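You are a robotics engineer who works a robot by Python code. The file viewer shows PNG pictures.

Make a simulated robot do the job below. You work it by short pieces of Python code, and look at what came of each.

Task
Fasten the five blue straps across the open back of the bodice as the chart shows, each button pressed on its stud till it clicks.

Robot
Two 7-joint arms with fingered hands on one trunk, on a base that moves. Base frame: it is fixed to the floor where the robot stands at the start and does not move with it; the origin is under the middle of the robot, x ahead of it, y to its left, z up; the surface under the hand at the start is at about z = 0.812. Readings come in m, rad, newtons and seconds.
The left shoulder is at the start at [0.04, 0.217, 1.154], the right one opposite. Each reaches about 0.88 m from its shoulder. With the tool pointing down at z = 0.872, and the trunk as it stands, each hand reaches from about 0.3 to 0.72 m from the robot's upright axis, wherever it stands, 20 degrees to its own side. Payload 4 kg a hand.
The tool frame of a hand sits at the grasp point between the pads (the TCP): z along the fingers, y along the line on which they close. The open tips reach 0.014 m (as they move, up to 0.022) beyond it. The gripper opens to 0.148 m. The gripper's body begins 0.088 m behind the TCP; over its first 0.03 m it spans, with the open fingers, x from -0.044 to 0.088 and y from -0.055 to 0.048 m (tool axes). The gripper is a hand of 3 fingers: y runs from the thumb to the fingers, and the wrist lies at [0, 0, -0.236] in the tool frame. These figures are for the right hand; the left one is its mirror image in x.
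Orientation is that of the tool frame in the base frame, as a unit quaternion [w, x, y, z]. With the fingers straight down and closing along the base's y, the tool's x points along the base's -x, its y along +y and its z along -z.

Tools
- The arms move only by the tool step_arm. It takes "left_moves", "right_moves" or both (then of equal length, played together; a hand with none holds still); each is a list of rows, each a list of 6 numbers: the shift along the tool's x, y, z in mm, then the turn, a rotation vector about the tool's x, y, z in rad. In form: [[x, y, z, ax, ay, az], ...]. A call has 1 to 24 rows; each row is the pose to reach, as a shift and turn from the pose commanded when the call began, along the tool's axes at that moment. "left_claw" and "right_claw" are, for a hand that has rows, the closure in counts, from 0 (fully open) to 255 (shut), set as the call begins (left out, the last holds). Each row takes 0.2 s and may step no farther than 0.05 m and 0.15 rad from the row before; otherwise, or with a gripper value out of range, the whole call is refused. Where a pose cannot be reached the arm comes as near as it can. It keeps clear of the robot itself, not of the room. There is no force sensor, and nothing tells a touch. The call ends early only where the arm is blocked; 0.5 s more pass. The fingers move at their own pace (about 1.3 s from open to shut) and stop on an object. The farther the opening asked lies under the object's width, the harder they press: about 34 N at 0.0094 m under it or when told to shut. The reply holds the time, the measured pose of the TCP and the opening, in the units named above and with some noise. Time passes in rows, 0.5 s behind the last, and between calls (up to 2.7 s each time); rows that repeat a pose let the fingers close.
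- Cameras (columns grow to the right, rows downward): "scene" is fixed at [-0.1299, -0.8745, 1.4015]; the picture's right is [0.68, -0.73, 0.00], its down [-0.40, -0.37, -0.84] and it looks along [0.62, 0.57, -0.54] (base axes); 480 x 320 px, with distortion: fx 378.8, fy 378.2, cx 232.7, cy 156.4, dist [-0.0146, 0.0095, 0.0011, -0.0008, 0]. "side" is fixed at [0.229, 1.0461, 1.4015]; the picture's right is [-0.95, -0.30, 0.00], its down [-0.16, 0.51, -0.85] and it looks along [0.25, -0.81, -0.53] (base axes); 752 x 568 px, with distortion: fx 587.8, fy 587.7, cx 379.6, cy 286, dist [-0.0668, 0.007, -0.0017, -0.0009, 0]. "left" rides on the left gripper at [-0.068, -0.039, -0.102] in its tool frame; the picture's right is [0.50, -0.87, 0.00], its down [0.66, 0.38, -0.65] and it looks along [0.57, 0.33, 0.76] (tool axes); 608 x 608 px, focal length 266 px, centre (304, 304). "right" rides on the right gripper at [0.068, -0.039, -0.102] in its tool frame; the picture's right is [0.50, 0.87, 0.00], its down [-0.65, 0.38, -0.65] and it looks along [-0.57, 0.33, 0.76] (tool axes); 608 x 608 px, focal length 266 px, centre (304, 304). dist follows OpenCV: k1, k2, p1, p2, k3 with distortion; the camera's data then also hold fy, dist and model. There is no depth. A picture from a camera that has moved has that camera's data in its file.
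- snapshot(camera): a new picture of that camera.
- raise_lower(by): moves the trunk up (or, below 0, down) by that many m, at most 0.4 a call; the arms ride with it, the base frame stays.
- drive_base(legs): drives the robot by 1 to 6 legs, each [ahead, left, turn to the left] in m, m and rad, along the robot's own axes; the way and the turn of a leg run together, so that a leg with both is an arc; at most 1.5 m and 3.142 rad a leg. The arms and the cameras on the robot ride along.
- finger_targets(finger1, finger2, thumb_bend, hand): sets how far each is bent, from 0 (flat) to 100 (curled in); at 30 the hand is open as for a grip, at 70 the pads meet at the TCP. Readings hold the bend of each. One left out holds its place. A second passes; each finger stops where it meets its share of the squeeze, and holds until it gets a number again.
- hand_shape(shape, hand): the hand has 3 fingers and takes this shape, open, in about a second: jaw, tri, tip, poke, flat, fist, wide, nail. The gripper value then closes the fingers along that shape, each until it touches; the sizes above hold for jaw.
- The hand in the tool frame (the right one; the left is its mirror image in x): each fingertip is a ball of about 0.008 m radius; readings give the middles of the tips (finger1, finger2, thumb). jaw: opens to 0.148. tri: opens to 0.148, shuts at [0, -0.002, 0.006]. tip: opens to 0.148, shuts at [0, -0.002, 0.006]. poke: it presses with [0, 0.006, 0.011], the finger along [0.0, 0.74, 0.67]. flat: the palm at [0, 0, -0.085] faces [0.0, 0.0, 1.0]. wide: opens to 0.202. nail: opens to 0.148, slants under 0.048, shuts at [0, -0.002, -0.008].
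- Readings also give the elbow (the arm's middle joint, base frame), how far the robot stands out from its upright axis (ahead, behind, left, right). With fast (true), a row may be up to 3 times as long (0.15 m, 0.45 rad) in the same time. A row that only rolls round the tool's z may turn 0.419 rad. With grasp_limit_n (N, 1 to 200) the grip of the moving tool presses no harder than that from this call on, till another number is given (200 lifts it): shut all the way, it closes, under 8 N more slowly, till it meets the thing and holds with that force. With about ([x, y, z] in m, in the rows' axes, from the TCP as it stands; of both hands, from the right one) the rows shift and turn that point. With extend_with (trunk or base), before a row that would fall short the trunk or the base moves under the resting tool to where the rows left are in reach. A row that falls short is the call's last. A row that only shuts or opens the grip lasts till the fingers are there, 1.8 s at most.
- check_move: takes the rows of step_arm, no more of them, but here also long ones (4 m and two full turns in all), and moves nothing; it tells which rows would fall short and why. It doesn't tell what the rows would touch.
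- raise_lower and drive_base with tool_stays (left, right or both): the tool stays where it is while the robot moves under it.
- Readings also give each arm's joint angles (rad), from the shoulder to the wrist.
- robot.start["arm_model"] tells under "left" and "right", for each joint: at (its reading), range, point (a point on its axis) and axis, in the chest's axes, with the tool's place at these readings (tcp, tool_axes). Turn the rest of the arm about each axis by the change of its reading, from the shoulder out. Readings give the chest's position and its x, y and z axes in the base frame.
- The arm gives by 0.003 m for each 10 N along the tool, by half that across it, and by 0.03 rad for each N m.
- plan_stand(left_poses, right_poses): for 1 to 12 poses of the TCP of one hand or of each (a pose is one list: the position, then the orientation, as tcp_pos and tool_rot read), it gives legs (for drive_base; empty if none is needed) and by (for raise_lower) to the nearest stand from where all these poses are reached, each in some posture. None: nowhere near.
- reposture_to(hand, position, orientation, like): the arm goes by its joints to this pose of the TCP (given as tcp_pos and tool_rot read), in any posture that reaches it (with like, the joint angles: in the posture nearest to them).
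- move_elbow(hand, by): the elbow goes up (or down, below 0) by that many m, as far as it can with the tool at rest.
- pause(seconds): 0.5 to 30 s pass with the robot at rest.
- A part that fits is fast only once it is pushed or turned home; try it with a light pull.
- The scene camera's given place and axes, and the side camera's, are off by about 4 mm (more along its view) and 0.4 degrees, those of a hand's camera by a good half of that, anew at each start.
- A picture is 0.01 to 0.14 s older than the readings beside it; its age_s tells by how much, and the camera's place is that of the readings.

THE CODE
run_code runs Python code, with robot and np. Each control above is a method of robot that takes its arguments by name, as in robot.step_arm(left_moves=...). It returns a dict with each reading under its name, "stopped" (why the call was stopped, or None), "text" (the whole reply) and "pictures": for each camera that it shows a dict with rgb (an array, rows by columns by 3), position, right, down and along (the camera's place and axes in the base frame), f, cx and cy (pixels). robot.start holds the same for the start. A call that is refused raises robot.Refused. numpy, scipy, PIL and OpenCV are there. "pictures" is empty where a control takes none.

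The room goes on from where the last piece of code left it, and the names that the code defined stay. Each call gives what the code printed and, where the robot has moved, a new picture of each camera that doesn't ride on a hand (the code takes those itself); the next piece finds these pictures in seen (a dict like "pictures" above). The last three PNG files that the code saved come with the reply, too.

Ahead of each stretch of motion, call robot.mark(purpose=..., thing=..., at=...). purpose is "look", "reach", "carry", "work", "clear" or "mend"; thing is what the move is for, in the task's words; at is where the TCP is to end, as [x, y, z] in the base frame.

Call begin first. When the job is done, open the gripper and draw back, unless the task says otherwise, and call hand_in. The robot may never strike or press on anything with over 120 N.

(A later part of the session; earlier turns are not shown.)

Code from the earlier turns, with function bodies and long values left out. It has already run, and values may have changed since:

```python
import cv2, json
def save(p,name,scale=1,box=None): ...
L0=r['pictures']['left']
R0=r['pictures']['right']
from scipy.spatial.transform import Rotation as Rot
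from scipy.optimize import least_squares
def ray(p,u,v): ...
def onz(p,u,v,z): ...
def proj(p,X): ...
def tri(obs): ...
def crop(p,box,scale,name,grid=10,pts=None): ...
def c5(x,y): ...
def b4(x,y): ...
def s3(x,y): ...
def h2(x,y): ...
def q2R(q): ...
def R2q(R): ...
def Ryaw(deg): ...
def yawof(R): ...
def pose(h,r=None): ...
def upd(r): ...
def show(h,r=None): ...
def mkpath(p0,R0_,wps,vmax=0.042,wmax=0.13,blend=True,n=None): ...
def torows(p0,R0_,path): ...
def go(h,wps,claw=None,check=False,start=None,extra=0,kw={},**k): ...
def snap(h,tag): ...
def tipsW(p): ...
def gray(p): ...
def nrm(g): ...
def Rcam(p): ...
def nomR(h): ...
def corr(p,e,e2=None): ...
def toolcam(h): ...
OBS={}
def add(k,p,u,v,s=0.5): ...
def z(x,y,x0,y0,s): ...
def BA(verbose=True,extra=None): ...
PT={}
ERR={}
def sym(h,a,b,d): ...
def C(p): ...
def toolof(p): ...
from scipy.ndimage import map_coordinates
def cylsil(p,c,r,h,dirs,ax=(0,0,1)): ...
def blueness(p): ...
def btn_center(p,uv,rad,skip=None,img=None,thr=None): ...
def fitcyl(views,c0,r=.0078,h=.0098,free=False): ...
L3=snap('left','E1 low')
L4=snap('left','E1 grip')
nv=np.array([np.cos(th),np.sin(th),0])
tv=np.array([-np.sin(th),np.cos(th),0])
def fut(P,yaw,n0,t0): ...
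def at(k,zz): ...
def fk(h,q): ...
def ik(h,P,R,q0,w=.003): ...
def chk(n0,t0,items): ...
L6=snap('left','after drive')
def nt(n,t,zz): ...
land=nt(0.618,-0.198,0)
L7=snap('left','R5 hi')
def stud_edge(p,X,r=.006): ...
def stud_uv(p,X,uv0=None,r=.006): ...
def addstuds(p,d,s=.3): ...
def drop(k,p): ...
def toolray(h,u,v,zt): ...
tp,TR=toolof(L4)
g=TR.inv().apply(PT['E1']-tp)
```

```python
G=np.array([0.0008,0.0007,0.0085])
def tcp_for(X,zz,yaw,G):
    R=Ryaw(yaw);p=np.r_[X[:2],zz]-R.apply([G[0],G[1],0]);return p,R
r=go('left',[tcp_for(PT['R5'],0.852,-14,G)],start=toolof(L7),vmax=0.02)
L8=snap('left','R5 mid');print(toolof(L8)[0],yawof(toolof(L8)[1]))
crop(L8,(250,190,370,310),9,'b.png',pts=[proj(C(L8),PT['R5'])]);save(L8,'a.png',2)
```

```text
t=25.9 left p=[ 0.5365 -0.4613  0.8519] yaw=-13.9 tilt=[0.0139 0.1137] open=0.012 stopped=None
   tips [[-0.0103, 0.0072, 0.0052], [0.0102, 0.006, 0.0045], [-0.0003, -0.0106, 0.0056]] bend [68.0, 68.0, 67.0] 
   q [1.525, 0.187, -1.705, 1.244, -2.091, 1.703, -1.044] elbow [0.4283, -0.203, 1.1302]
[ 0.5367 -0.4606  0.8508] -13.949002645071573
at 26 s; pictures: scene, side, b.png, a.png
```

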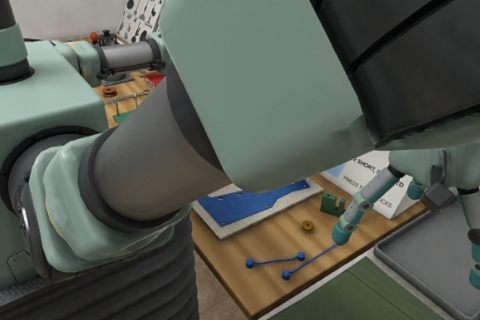

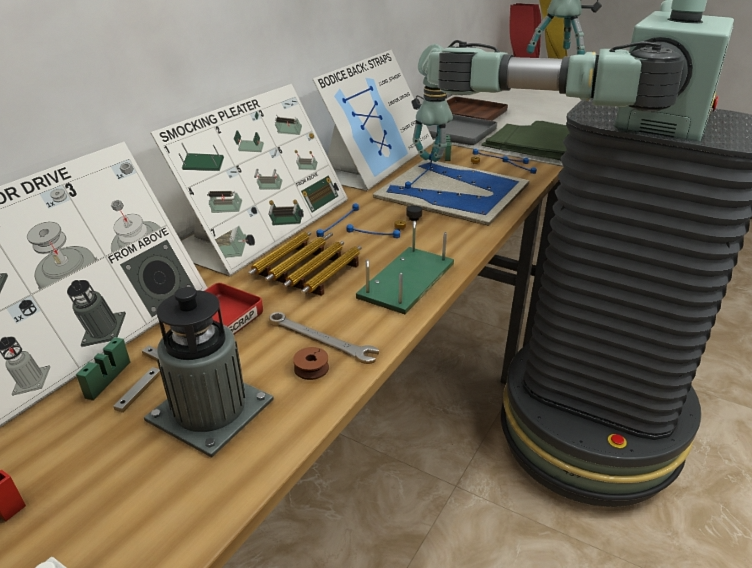

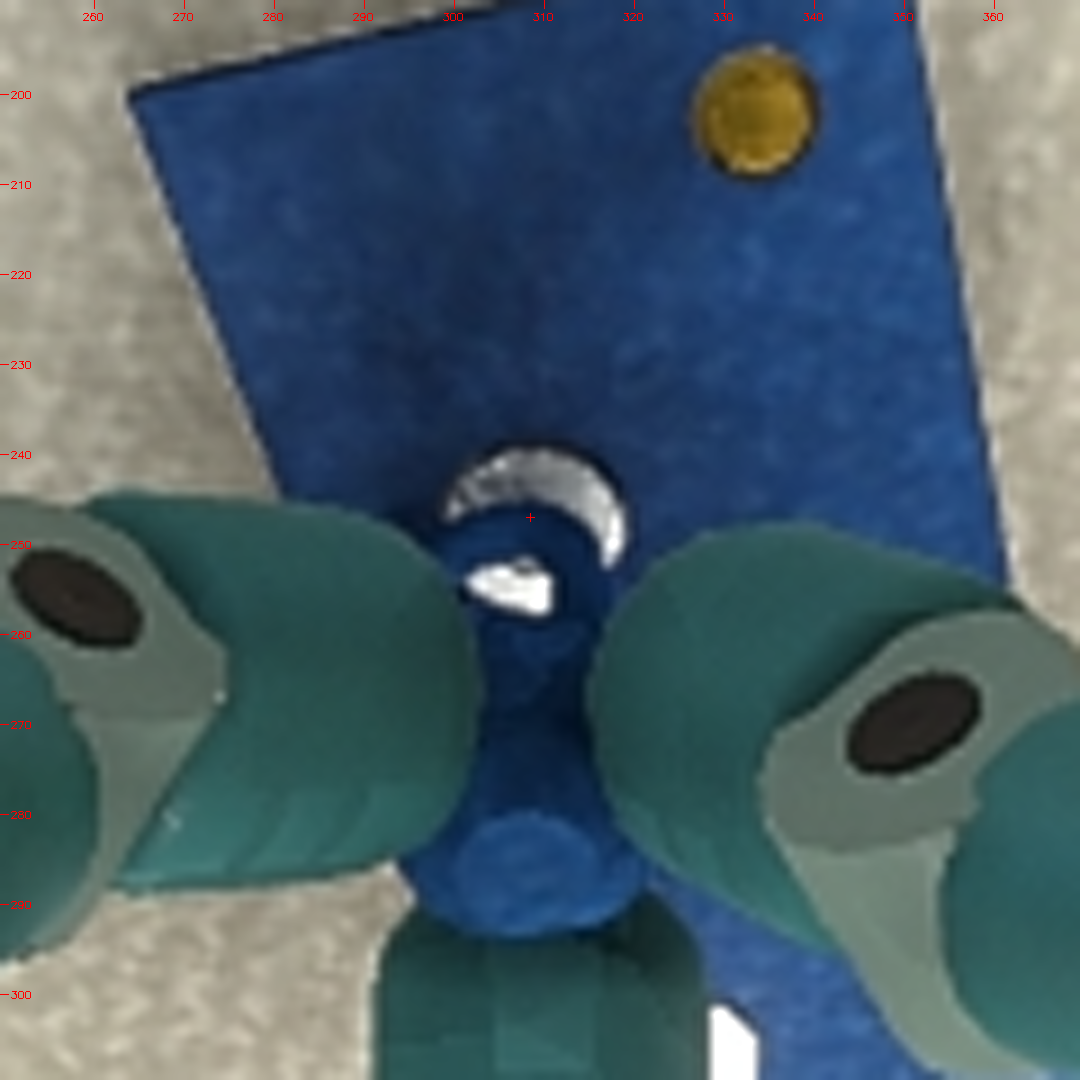

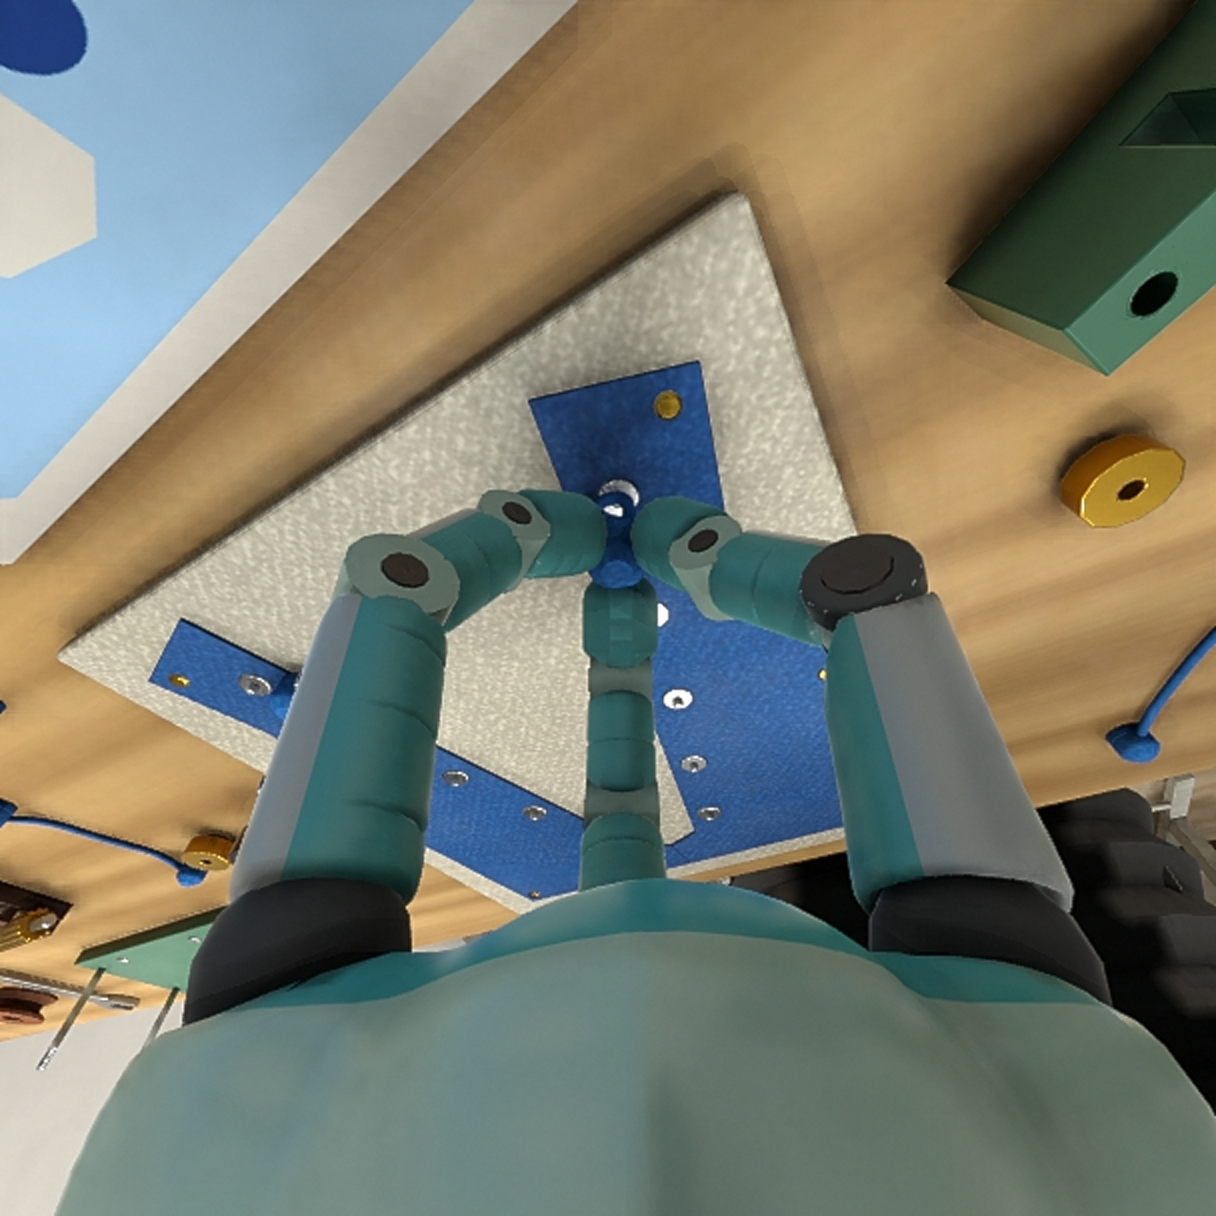

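```python
addstuds(L8,dict(R3=h2(678,699),R2=h2(693,763),R1=h2(709,813),L5=h2(255,685),L2=h2(535,813),L3=h2(455,778)))
print(stud_uv(L8,PT['R5'],(309.2,248.3)))
add('pinR',L8,*z(755,113,250,190,9),.3);add('pinL',L8,*h2(179,680))
add('cR1',L7,*z(333,252,220,140,6));add('cR1',L8,*z(128,93,250,190,9));add('cR1',R0,*b4(185,490),.7)
add('cR2',L7,*z(767,147,220,140,6));add('cR2',L8,*h2(699,361));add('cR2',R0,*b4(95,397),.7)
add('R5',L8,309.1,248.6,.5)
BA(['L5','R3','R5','pinR','cR1','cR2'])
tp,TR=toolof(L8);print(tp,'button over',tp+TR.apply(G),'stud',PT['R5'])
crop(seen['side'],(385,130,465,205),12,'a.png')
t=np.linspace(0,6.28,24)
crop(L8,(285,230,335,280),20,'b.png',pts=proj(C(L8),PT['R5']+.0064*np.c_[np.cos(t),np.sin(t),0*t]))
crop(L8,(100,310,170,370),14,'c.png')
```

```text
R3 (array([338.3412, 349.1133]), np.float64(0.00659887756303778), 48, np.float64(0.21705591730269286)) [-0.2175 -0.6691]
R2 (array([346.276 , 381.5164]), np.float64(0.0064741399452861075), 48, np.float64(0.2715424347581371)) [-0.224  -0.6905]
R1 (array([354.1525, 405.9332]), np.float64(0.00666573828536149), 47, np.float64(0.2514202128765294)) [-0.2779 -0.3639]
L5 (array([127.214 , 342.1918]), np.float64(0.006610808471553663), 48, np.float64(0.17747801216094153)) [-1.4223 -0.5686]
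L2 (array([267.088 , 405.5823]), np.float64(0.006572962117507979), 48, np.float64(0.18549096044377222)) [-0.5268 -0.4686]
L3 (array([227.4399, 388.7027]), np.float64(0.006374444062770948), 48, np.float64(0.25594112572232924)) [-0.5429 -0.8878]
(array([308.4057, 248.5476]), np.float64(0.006453098797610802), 29, np.float64(0.11897161968709574))
cost 84.24881296387967 n 364 fo [ 0.0024 -0.0015]
left [-2.2553  1.8741 -1.1203 -0.8121 -0.0825 -5.7392] +- [0.2601 0.6973 1.8419 2.1071 1.5185 1.2766]
right [ 3.8465 -0.2842  1.4521  1.1739 -0.6843  3.0964] +- [1.6495 1.7612 1.4184 3.2608 2.5508 2.3633]
scene [-0.9856  4.4735 -1.6665 -7.4995 -5.465   2.6469] +- [3.0329 3.5533 3.7599 3.4217 2.7915 3.3689]
side [ 5.54    1.2373  6.8741 -7.6038  4.8196  3.8039] +- [3.1338 3.3287 3.9934 2.6883 2.6713 3.4345]
R3 [ 0.4506 -0.4136  0.8126] +- [1.  0.9 1.7] [(-0.1, 0.0), (-0.1, -0.0), (-0.0, 0.3), (-0.0, -0.0), (0.0, 0.0)]
R5 [ 0.5361 -0.4601  0.8133] +- [1.  0.9 1.8] [(0.1, 0.2), (0.2, 0.1), (0.1, 0.0), (0.1, 0.0), (-0.2, -0.0)]
L5 [ 0.5754 -0.2951  0.8134] +- [0.9 1.2 1.7] [(0.1, -0.2), (0.1, -0.2), (-0.2, 0.1), (0.0, -0.1), (-0.1, 0.1)]
pinR [ 0.5469 -0.488   0.812 ] +- [1.  0.9 1.9] [(-0.0, -0.2), (0.1, 0.1), (0.0, 0.1)]
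cR1 [ 0.5734 -0.462   0.8118] +- [0.9 1.  2.2] [(-0.2, 0.2), (0.2, -0.2), (0.0, 0.3)]
cR2 [ 0.55   -0.5009  0.8117] +- [1.  0.9 2.2] [(-0.1, 0.2), (0.1, -0.1), (-0.2, -0.1)]
[ 0.5372 -0.4609  0.851 ] button over [ 0.5367 -0.46    0.8425] stud [ 0.5361 -0.4601  0.8133]
at 26 s; pictures: a.png, b.png, c.png
```

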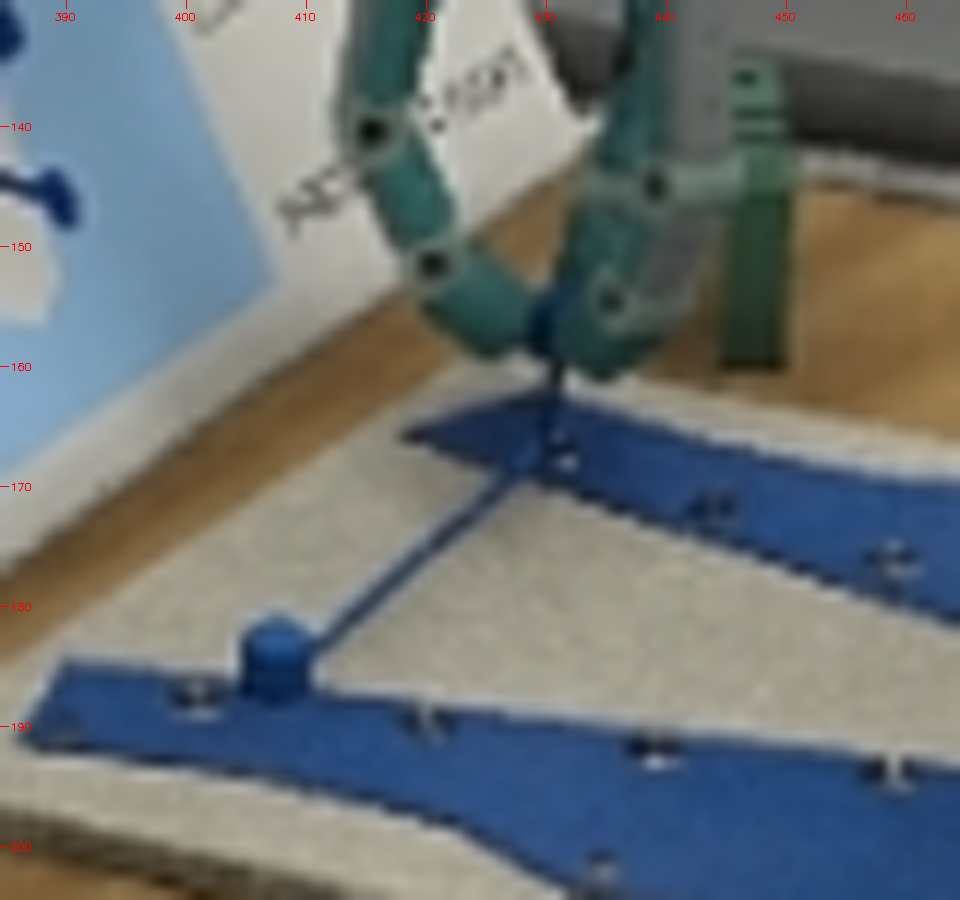

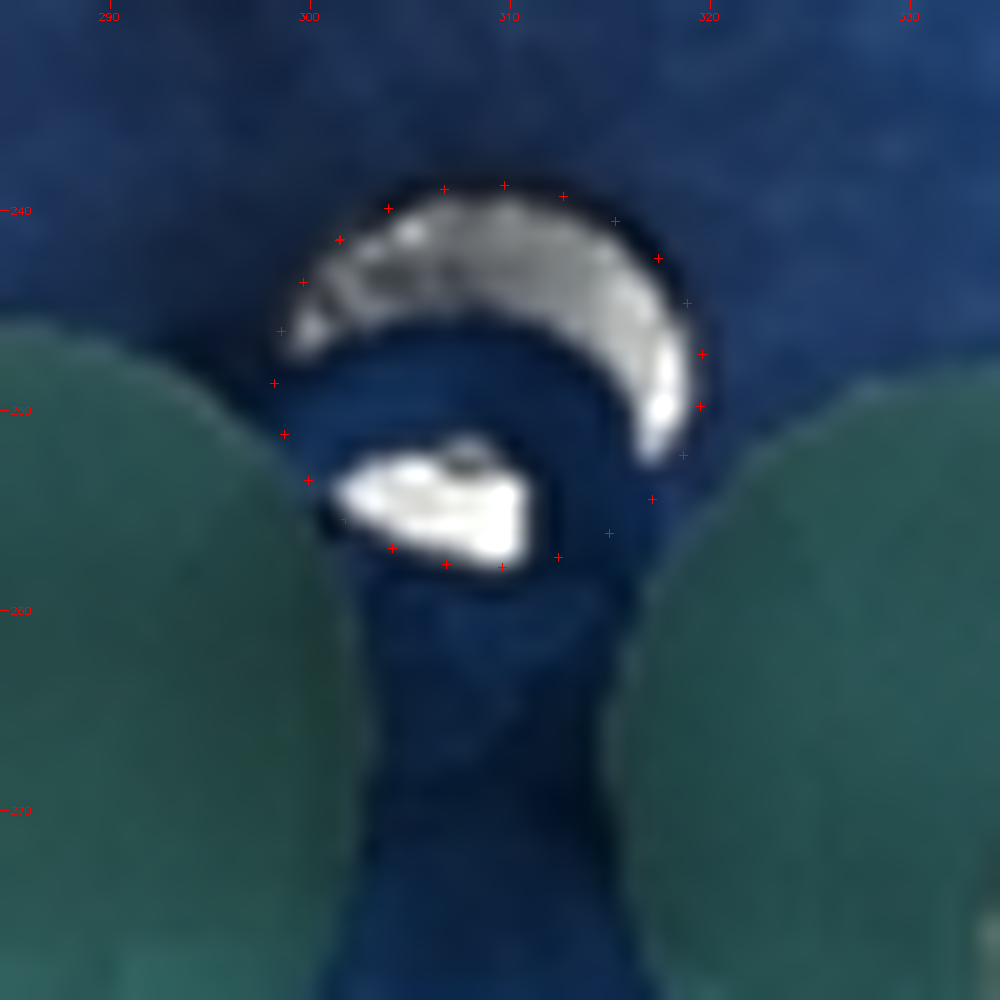

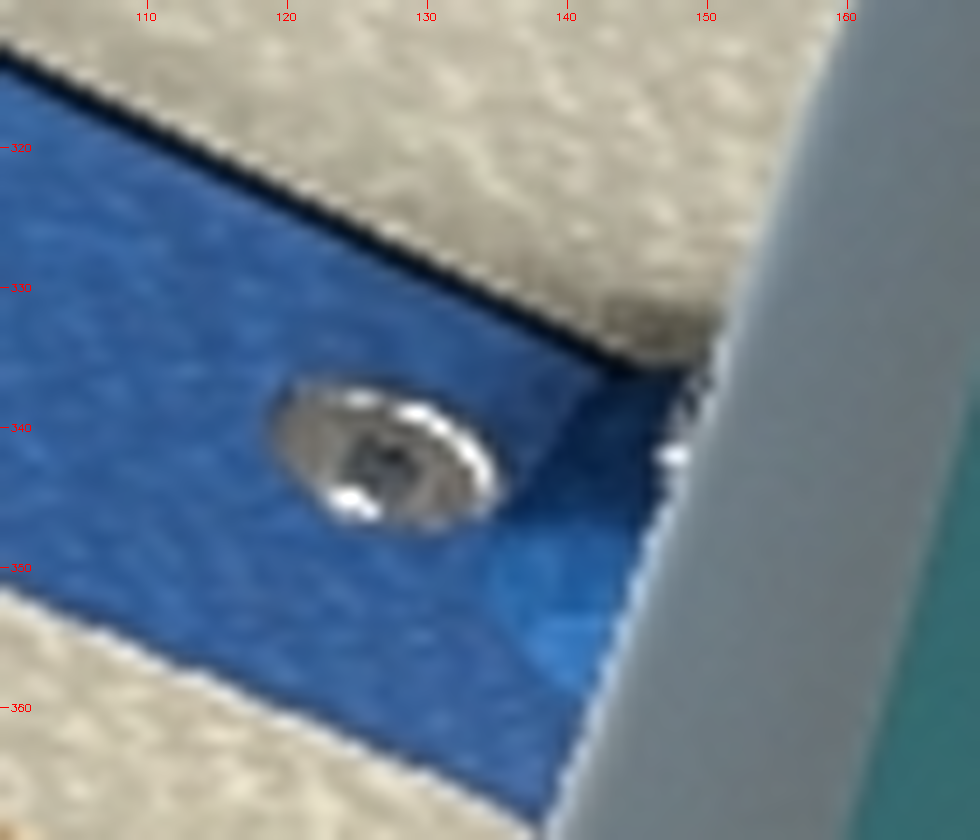

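```python
robot.mark(purpose='work',thing='button of the long strap onto the top right stud',at=[0.5366,-0.461,0.826])
tp,TR=toolof(L8)
def rel(h,d_list,R,claw=None,**kw):
    rows=[[float(x) for x in np.r_[R.inv().apply(np.array(d,float))*1000,0,0,0]] for d in d_list]
    a={h+'_moves':rows};a.update(kw)
    if claw is not None:a[h+'_claw']=claw
    r=upd(robot.step_arm(**a));show(h);return r
dx=np.array([-0.0004,0.0001,0])
r=rel('left',[dx*.5+[0,0,-.005],dx+[0,0,-.012],dx+[0,0,-.017],dx+[0,0,-.020],dx+[0,0,-.0225],dx+[0,0,-.024]],TR)
cz=tp[2]-.024
L9=snap('left','R5 touch');print('cmd z',cz,toolof(L9)[0])
crop(L9,(250,190,370,310),9,'b.png',pts=[proj(C(L9),PT['R5']),proj(C(L9),PT['pinR'])])
```

```text
t=27.3 left p=[ 0.5369 -0.4612  0.8297] yaw=-13.9 tilt=[ 0.1137 -0.0139] open=0.0122 stopped=None
   tips [[-0.0103, 0.0072, 0.0052], [0.0107, 0.0053, 0.0054], [-0.0003, -0.0106, 0.0056]] bend [68.0, 69.0, 67.0] 
   q [1.487, 0.18, -1.714, 1.225, -2.105, 1.669, -1.035] elbow [0.4261, -0.2021, 1.1196]
cmd z 0.8269745844422602 [ 0.5367 -0.4619  0.829 ]
at 27 s; pictures: scene, side, b.png
```

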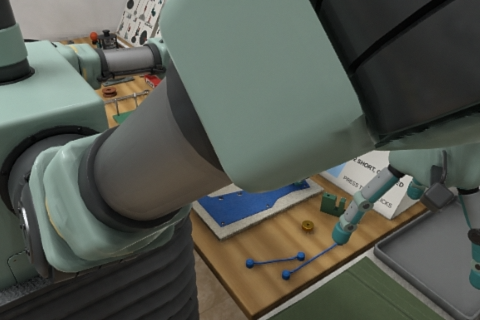

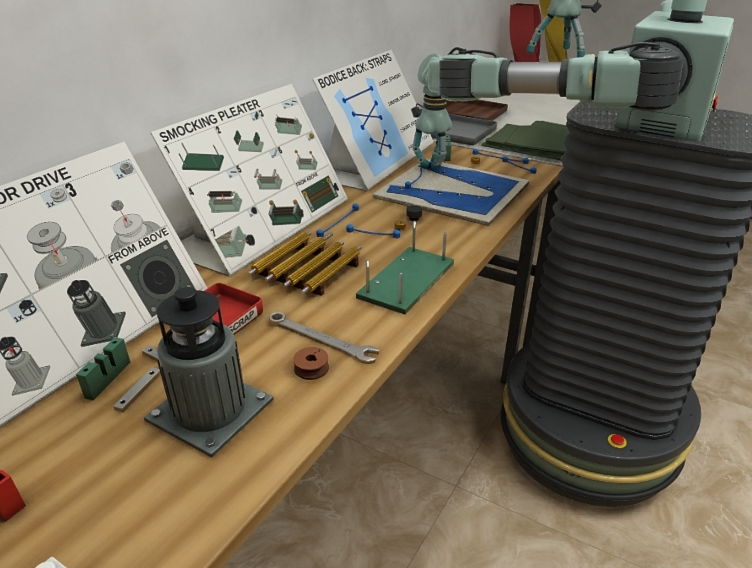

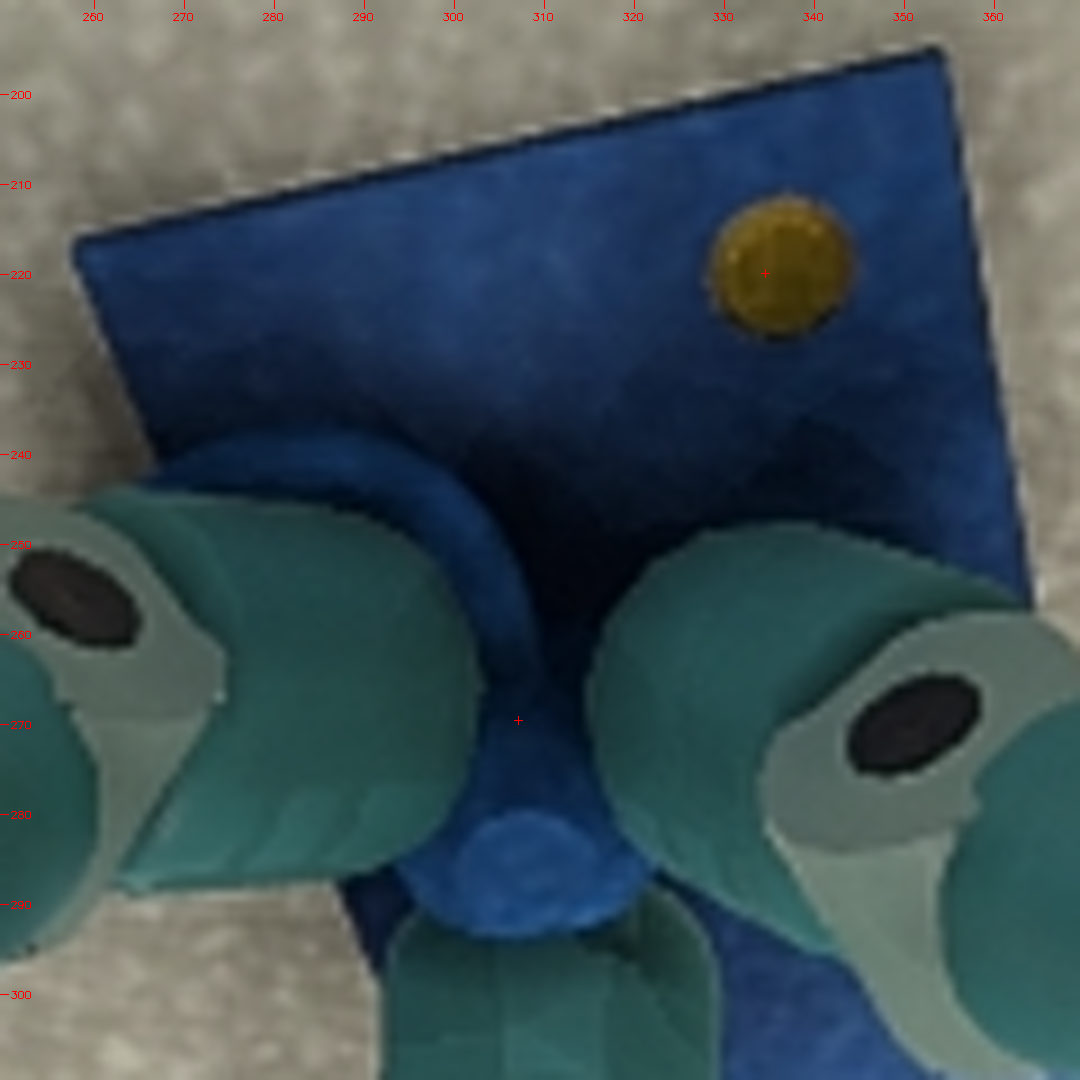

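```python
def pins(p):
    g=gray(p).astype(float);return g
def track(pa,pb,pts,win=21):
    q,st,_=cv2.calcOpticalFlowPyrLK(nrm(gray(pa)),nrm(gray(pb)),np.array(pts,np.float32),None,winSize=(win,win),maxLevel=2);return q
def relmove(pa,pb,zs=0.811):
    """camera motion from pa to pb by board features"""
    ca=C(pa);m=np.zeros((608,608),np.uint8);m[20:232,130:480]=255
    f=cv2.goodFeaturesToTrack(nrm(gray(pa)),200,.02,8,mask=m)[:,0]
    X=np.array([onz(ca,u,v,zs) for u,v in f]);ok=(abs(X@nv-.535)<.145)&(abs(X@tv+.243)<.135);f=f[ok];X=X[ok]
    q=track(pa,pb,f)
    def res(d):
        c=dict(ca);c['position']=ca['position']+d[:3];R=Rot.from_rotvec(d[3:]).as_matrix()@Rcam(ca);c['right'],c['down'],c['along']=R.T
        return np.r_[(proj(c,X)-q).ravel(),d[3:]/.02]
    s=least_squares(res,np.zeros(6),loss='cauchy',f_scale=.2,x_scale=1e-3)
    tp,TR=toolof(pa);dt=s.x[:3]+np.cross(s.x[3:],tp+TR.apply(G)-ca['position'])
    return np.round(dt*1000,2),np.round(s.x[3:]*1000,1),len(f),round(float(np.median(abs(s.fun))),2)
r=rel('left',[[0,0,-.002],[0,0,-.004],[0,0,-.004]],TR);cz-=.004
L10=snap('left','R5 press');print('cmd z',cz,toolof(L10)[0],relmove(L9,L10))
crop(L10,(250,190,370,310),9,'b.png',pts=[proj(C(L10),PT['R5']),proj(C(L10),PT['pinR'])])
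```

```text
t=28.4 left p=[ 0.5362 -0.4624  0.8293] yaw=-14.0 tilt=[-0.2413 -0.0857] open=0.0124 stopped=None
   tips [[-0.0103, 0.0072, 0.0052], [0.0105, 0.0064, 0.0036], [-0.0003, -0.0106, 0.0056]] bend [68.0, 69.0, 67.0] 
   q [1.484, 0.178, -1.714, 1.215, -2.1, 1.665, -1.044] elbow [0.4261, -0.2055, 1.1173]
cmd z 0.8229745844422602 [ 0.5359 -0.4632  0.8284] (array([-0.27, -0.22, -1.44]), array([-4.4,  1.4,  0. ]), 98, 0.06)
at 28 s; pictures: scene, side, b.png
```

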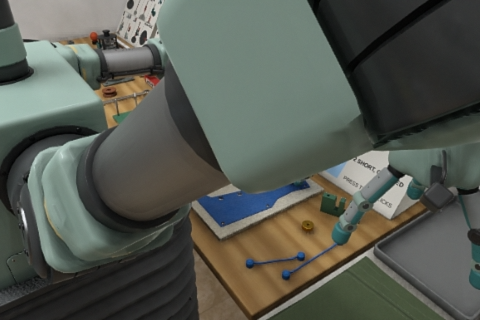

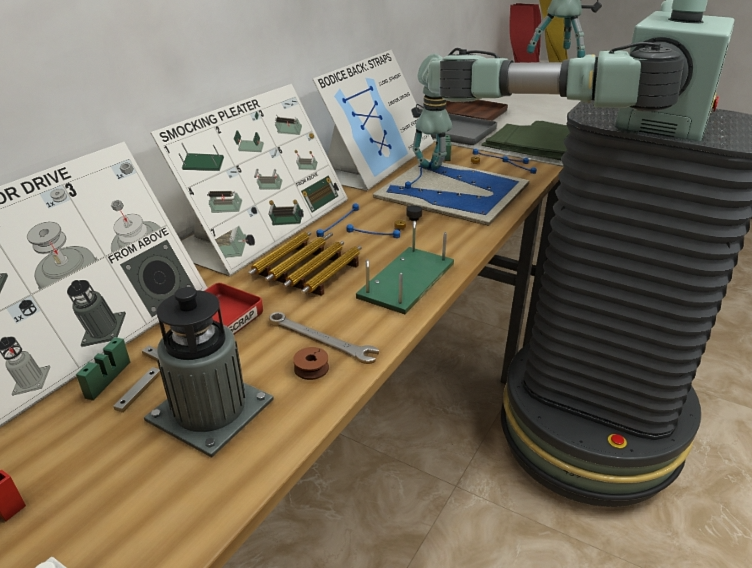

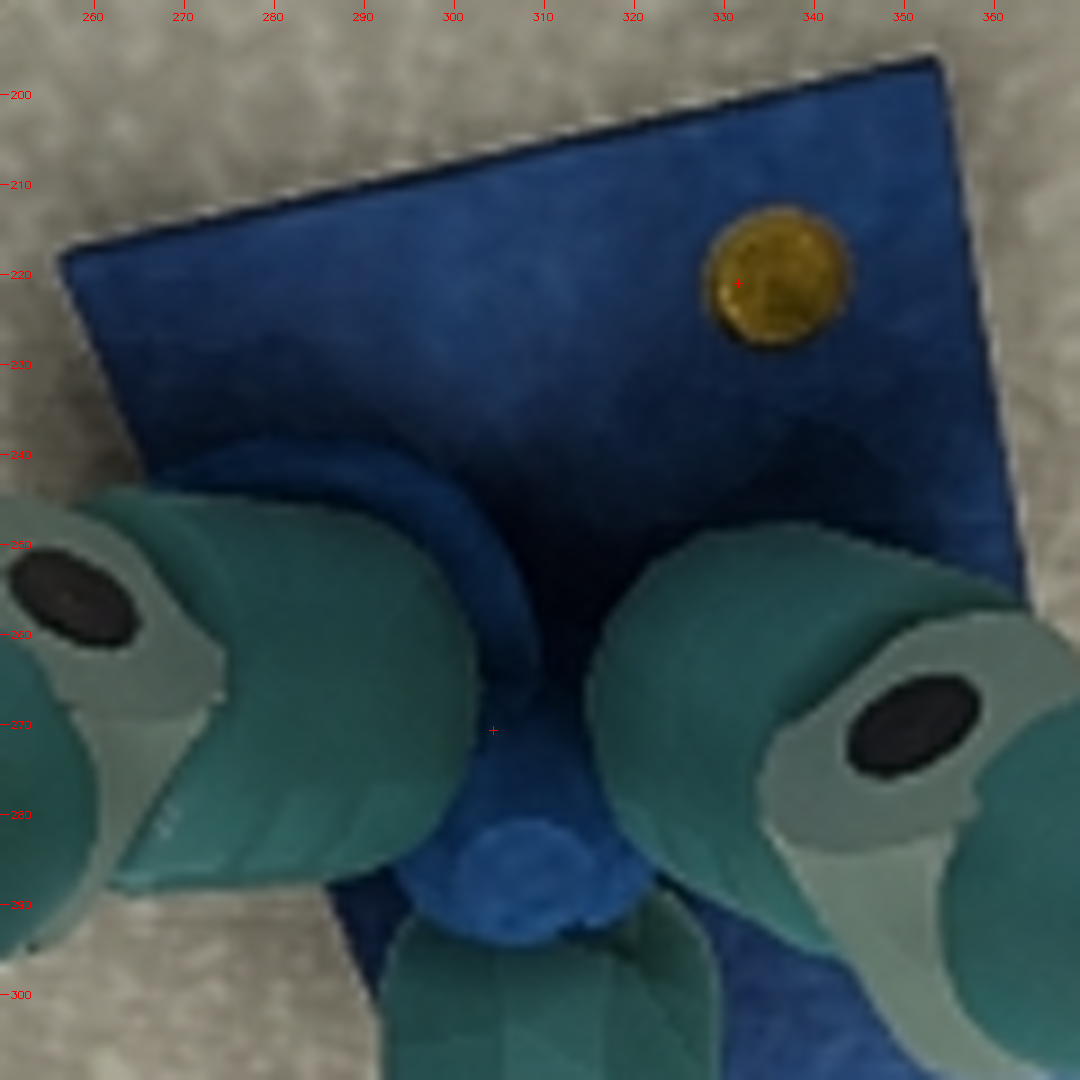

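```python
r=rel('left',[[0,0,-.003],[0,0,-.003]],TR);cz-=.003
L11=snap('left','R5 press2');print('cmd z',cz,toolof(L11)[0],relmove(L10,L11))
def pnp(p,obs):
    ca=C(p)
    def cam(d):
        c=dict(ca);c['position']=ca['position']+d[:3];R=Rot.from_rotvec(d[3:]).as_matrix()@Rcam(ca);c['right'],c['down'],c['along']=R.T;return c
    X=np.array([PT[k] for k in obs]);q=np.array(list(obs.values()))
    s=least_squares(lambda d:np.r_[(proj(cam(d),X)-q).ravel()/.4,d[:3]/.003,d[3:]/.004],np.zeros(6),loss='soft_l1',x_scale=1e-3)
    tp,TR=toolof(p);d=s.x
    return cam(d),tp+d[:3]+np.cross(d[3:],tp-ca['position']),Rot.from_rotvec(d[3:])*TR,np.round(s.fun[:-6]*.4,1)
def autoobs(p,keys=('L1','L2','L3','L4','L5','R1','R2','R3','R4','R5')):
    o={}
    for k in keys:
        try:
            s=stud_uv(p,PT[k])
            if s and s[2]>36 and s[3]<.35 and abs(s[1]-.0065)<.0005:o[k]=s[0]
        except Exception as e:pass
    return o
for p,pin,c1,c2 in((L9,(781,268),(73,240),(942,45)),(L10,(777,277),(60,258),(938,55))):
    o=autoobs(p);o.update(pinR=z(*pin,250,190,9),cR1=z(*c1,250,190,9),cR2=z(*c2,250,190,9))
    c,t_,R_,e=pnp(p,o);print(list(o),t_,e,'button',t_+R_.apply(G))
crop(L11,(250,190,370,310),9,'b.png');save(L11,'a.png',2)
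```

```text
t=29.0 left p=[ 0.5361 -0.4624  0.829 ] yaw=-14.0 tilt=[-0.1277 -0.0997] open=0.0125 stopped=None
   tips [[-0.0103, 0.0072, 0.0052], [0.01, 0.0061, 0.0043], [-0.0003, -0.0106, 0.0056]] bend [68.0, 69.0, 67.0] 
   q [1.482, 0.178, -1.712, 1.215, -2.1, 1.663, -1.044] elbow [0.4261, -0.2055, 1.1173]
cmd z 0.8199745844422602 [ 0.5358 -0.4632  0.8281] (array([-0.07, -0.01, -0.24]), array([-0.8,  0.7, -0.2]), 82, 0.03)
['L2', 'L3', 'L5', 'R1', 'R3', 'pinR', 'cR1', 'cR2'] [ 0.537  -0.4611  0.8291] [ 0.  -0.1  0.2  0.1 -0.3 -0.2  0.  -0.   0.1 -0.  -0.1 -0.3  0.   0.1  0.   0.2] button [ 0.5364 -0.4602  0.8206]
['L2', 'L5', 'R1', 'R2', 'R3', 'pinR', 'cR1', 'cR2'] [ 0.5368 -0.4614  0.8276] [ 0.   0.1 -0.1 -0.1 -0.2 -0.1  0.2  0.1  0.3 -0.  -0.2  0.1  0.  -0.4  0.   0.2] button [ 0.5361 -0.4605  0.8191]
at 29 s; pictures: scene, side, b.png, a.png
```

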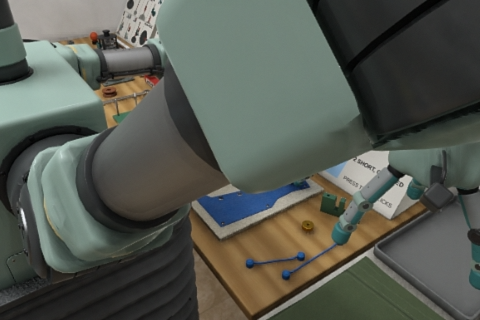

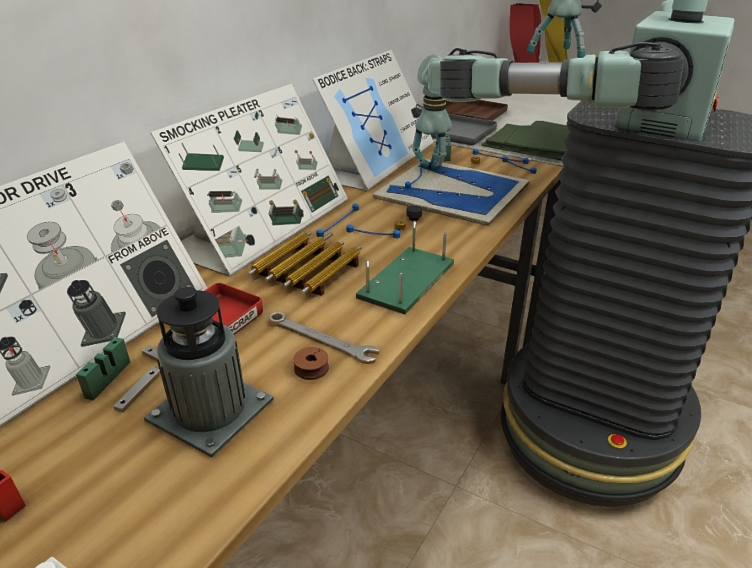

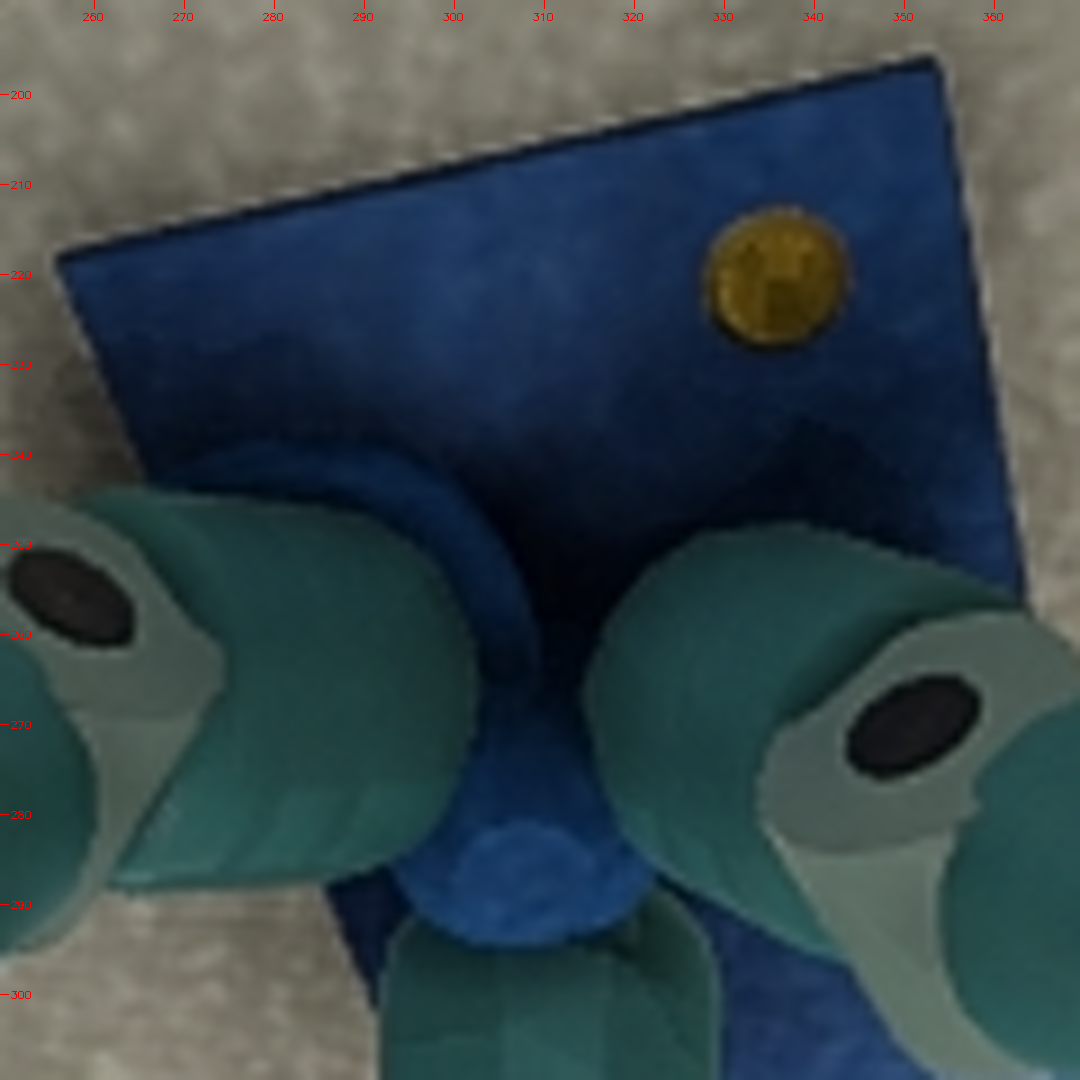

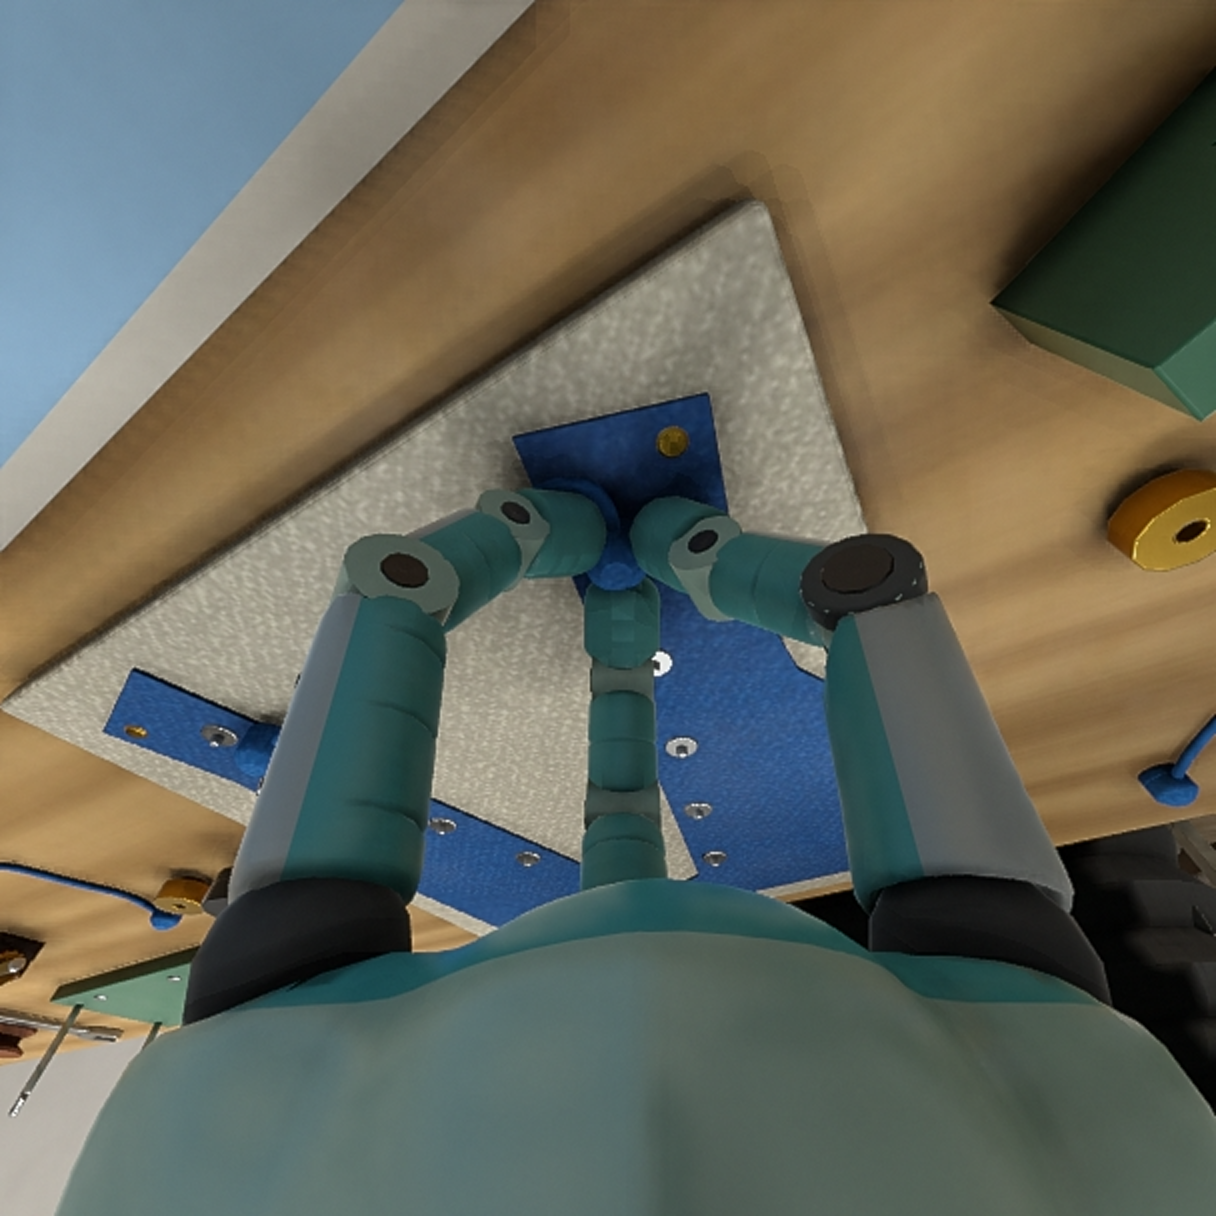

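```python
robot.mark(purpose='work',thing='light pull on the button on the top right stud',at=[0.5366,-0.461,0.834])
r=rel('left',[[0,0,.004],[0,0,.0075],[0,0,.010],[0,0,.012],[0,0,.014]],TR,grasp_limit_n=2);cz+=.014
L12=snap('left','R5 pull');print('cmd z',cz,toolof(L12)[0],relmove(L11,L12))
crop(L12,(250,190,370,310),9,'b.png')
```

```text
t=30.6 left p=[ 0.5357 -0.4612  0.8357] yaw=-13.9 tilt=[-0.4548  0.0554] open=0.0113 stopped=None
   tips [[-0.0117, 0.0073, 0.0054], [0.0101, 0.0062, 0.005], [-0.0004, -0.012, 0.0054]] bend [67.0, 69.0, 67.0] 
   q [1.499, 0.183, -1.712, 1.229, -2.089, 1.679, -1.044] elbow [0.4276, -0.2069, 1.1215]
cmd z 0.8339745844422602 [ 0.5366 -0.4617  0.8364] (array([-0.7 ,  0.81,  8.37]), array([0.7, 2.9, 0.2]), 89, 0.12)
at 31 s; pictures: scene, side, b.png
```

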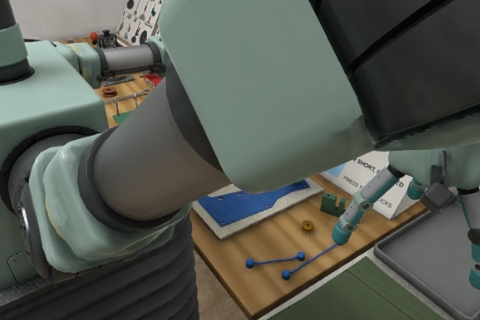

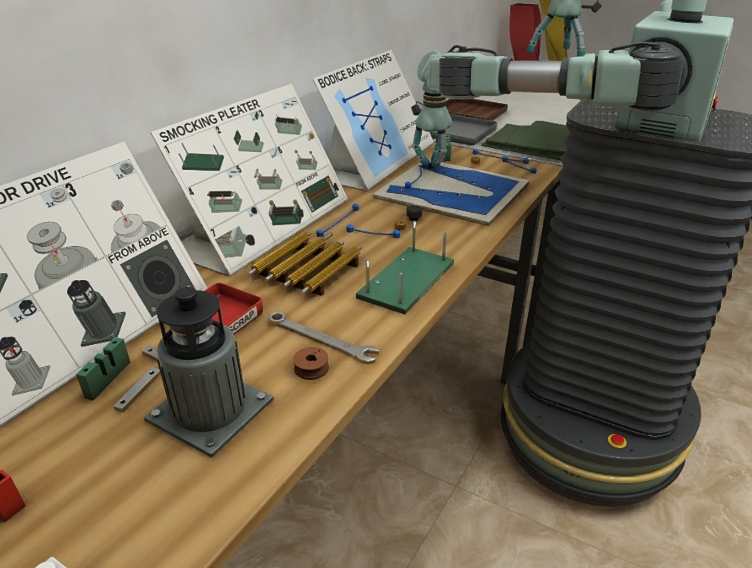

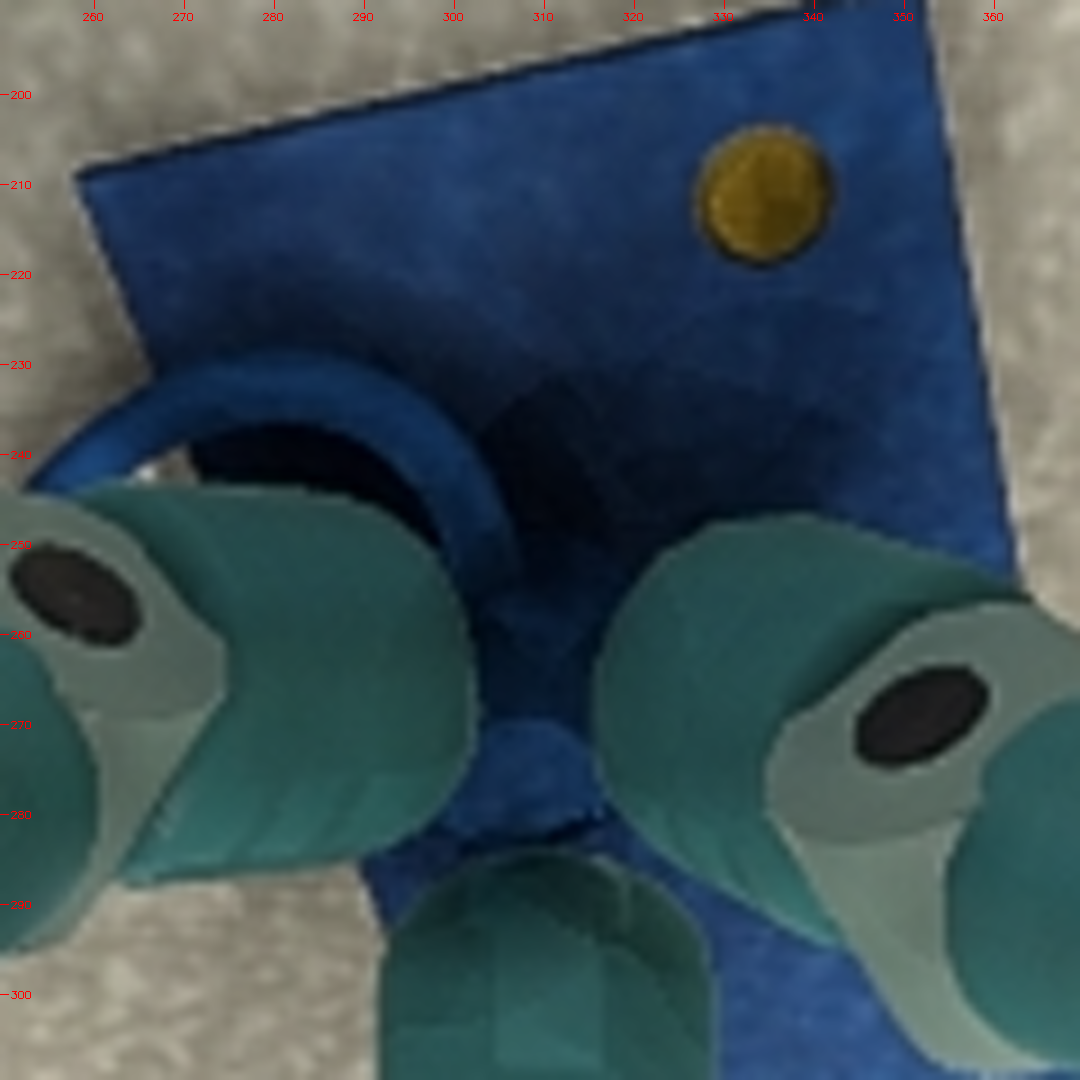

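```python
sdc=corr(seen['side'],ERR['side'])
print('E2 side',onz(sdc,*z(277,657,385,130,12),0.8168),'L11',onz(C(L11),*h2(262,748),0.8168))
robot.mark(purpose='reach',thing='free button of the long strap',at=[0.558,-0.31,0.826])
tp,TR=toolof(L12)
r=go('left',[(tp+[0.001,0.004,0.018],TR),(tp+[0.003,0.018,0.036],TR)],start=(tp,TR),claw=204,vmax=0.02,kw=dict(grasp_limit_n=20))
L13=snap('left','R5 after');print(toolof(L13)[0])
crop(L13,(260,170,380,290),9,'b.png');save(L13,'a.png',2)
```

```text
E2 side [ 0.5629 -0.3122  0.8168] L11 [ 0.5608 -0.3052  0.8168]
t=32.0 left p=[ 0.5388 -0.444   0.8714] yaw=-13.9 tilt=[-0.4548  0.0554] open=0.0299 stopped=None
   tips [[-0.0203, 0.0113, 0.0063], [0.0192, 0.0101, 0.0052], [0.0, -0.0226, 0.0044]] bend [62.0, 62.0, 62.0] 
   q [1.566, 0.236, -1.709, 1.292, -2.059, 1.724, -1.061] elbow [0.43, -0.1859, 1.1478]
[ 0.5382 -0.4434  0.8704]
at 32 s; pictures: scene, side, b.png, a.png
```

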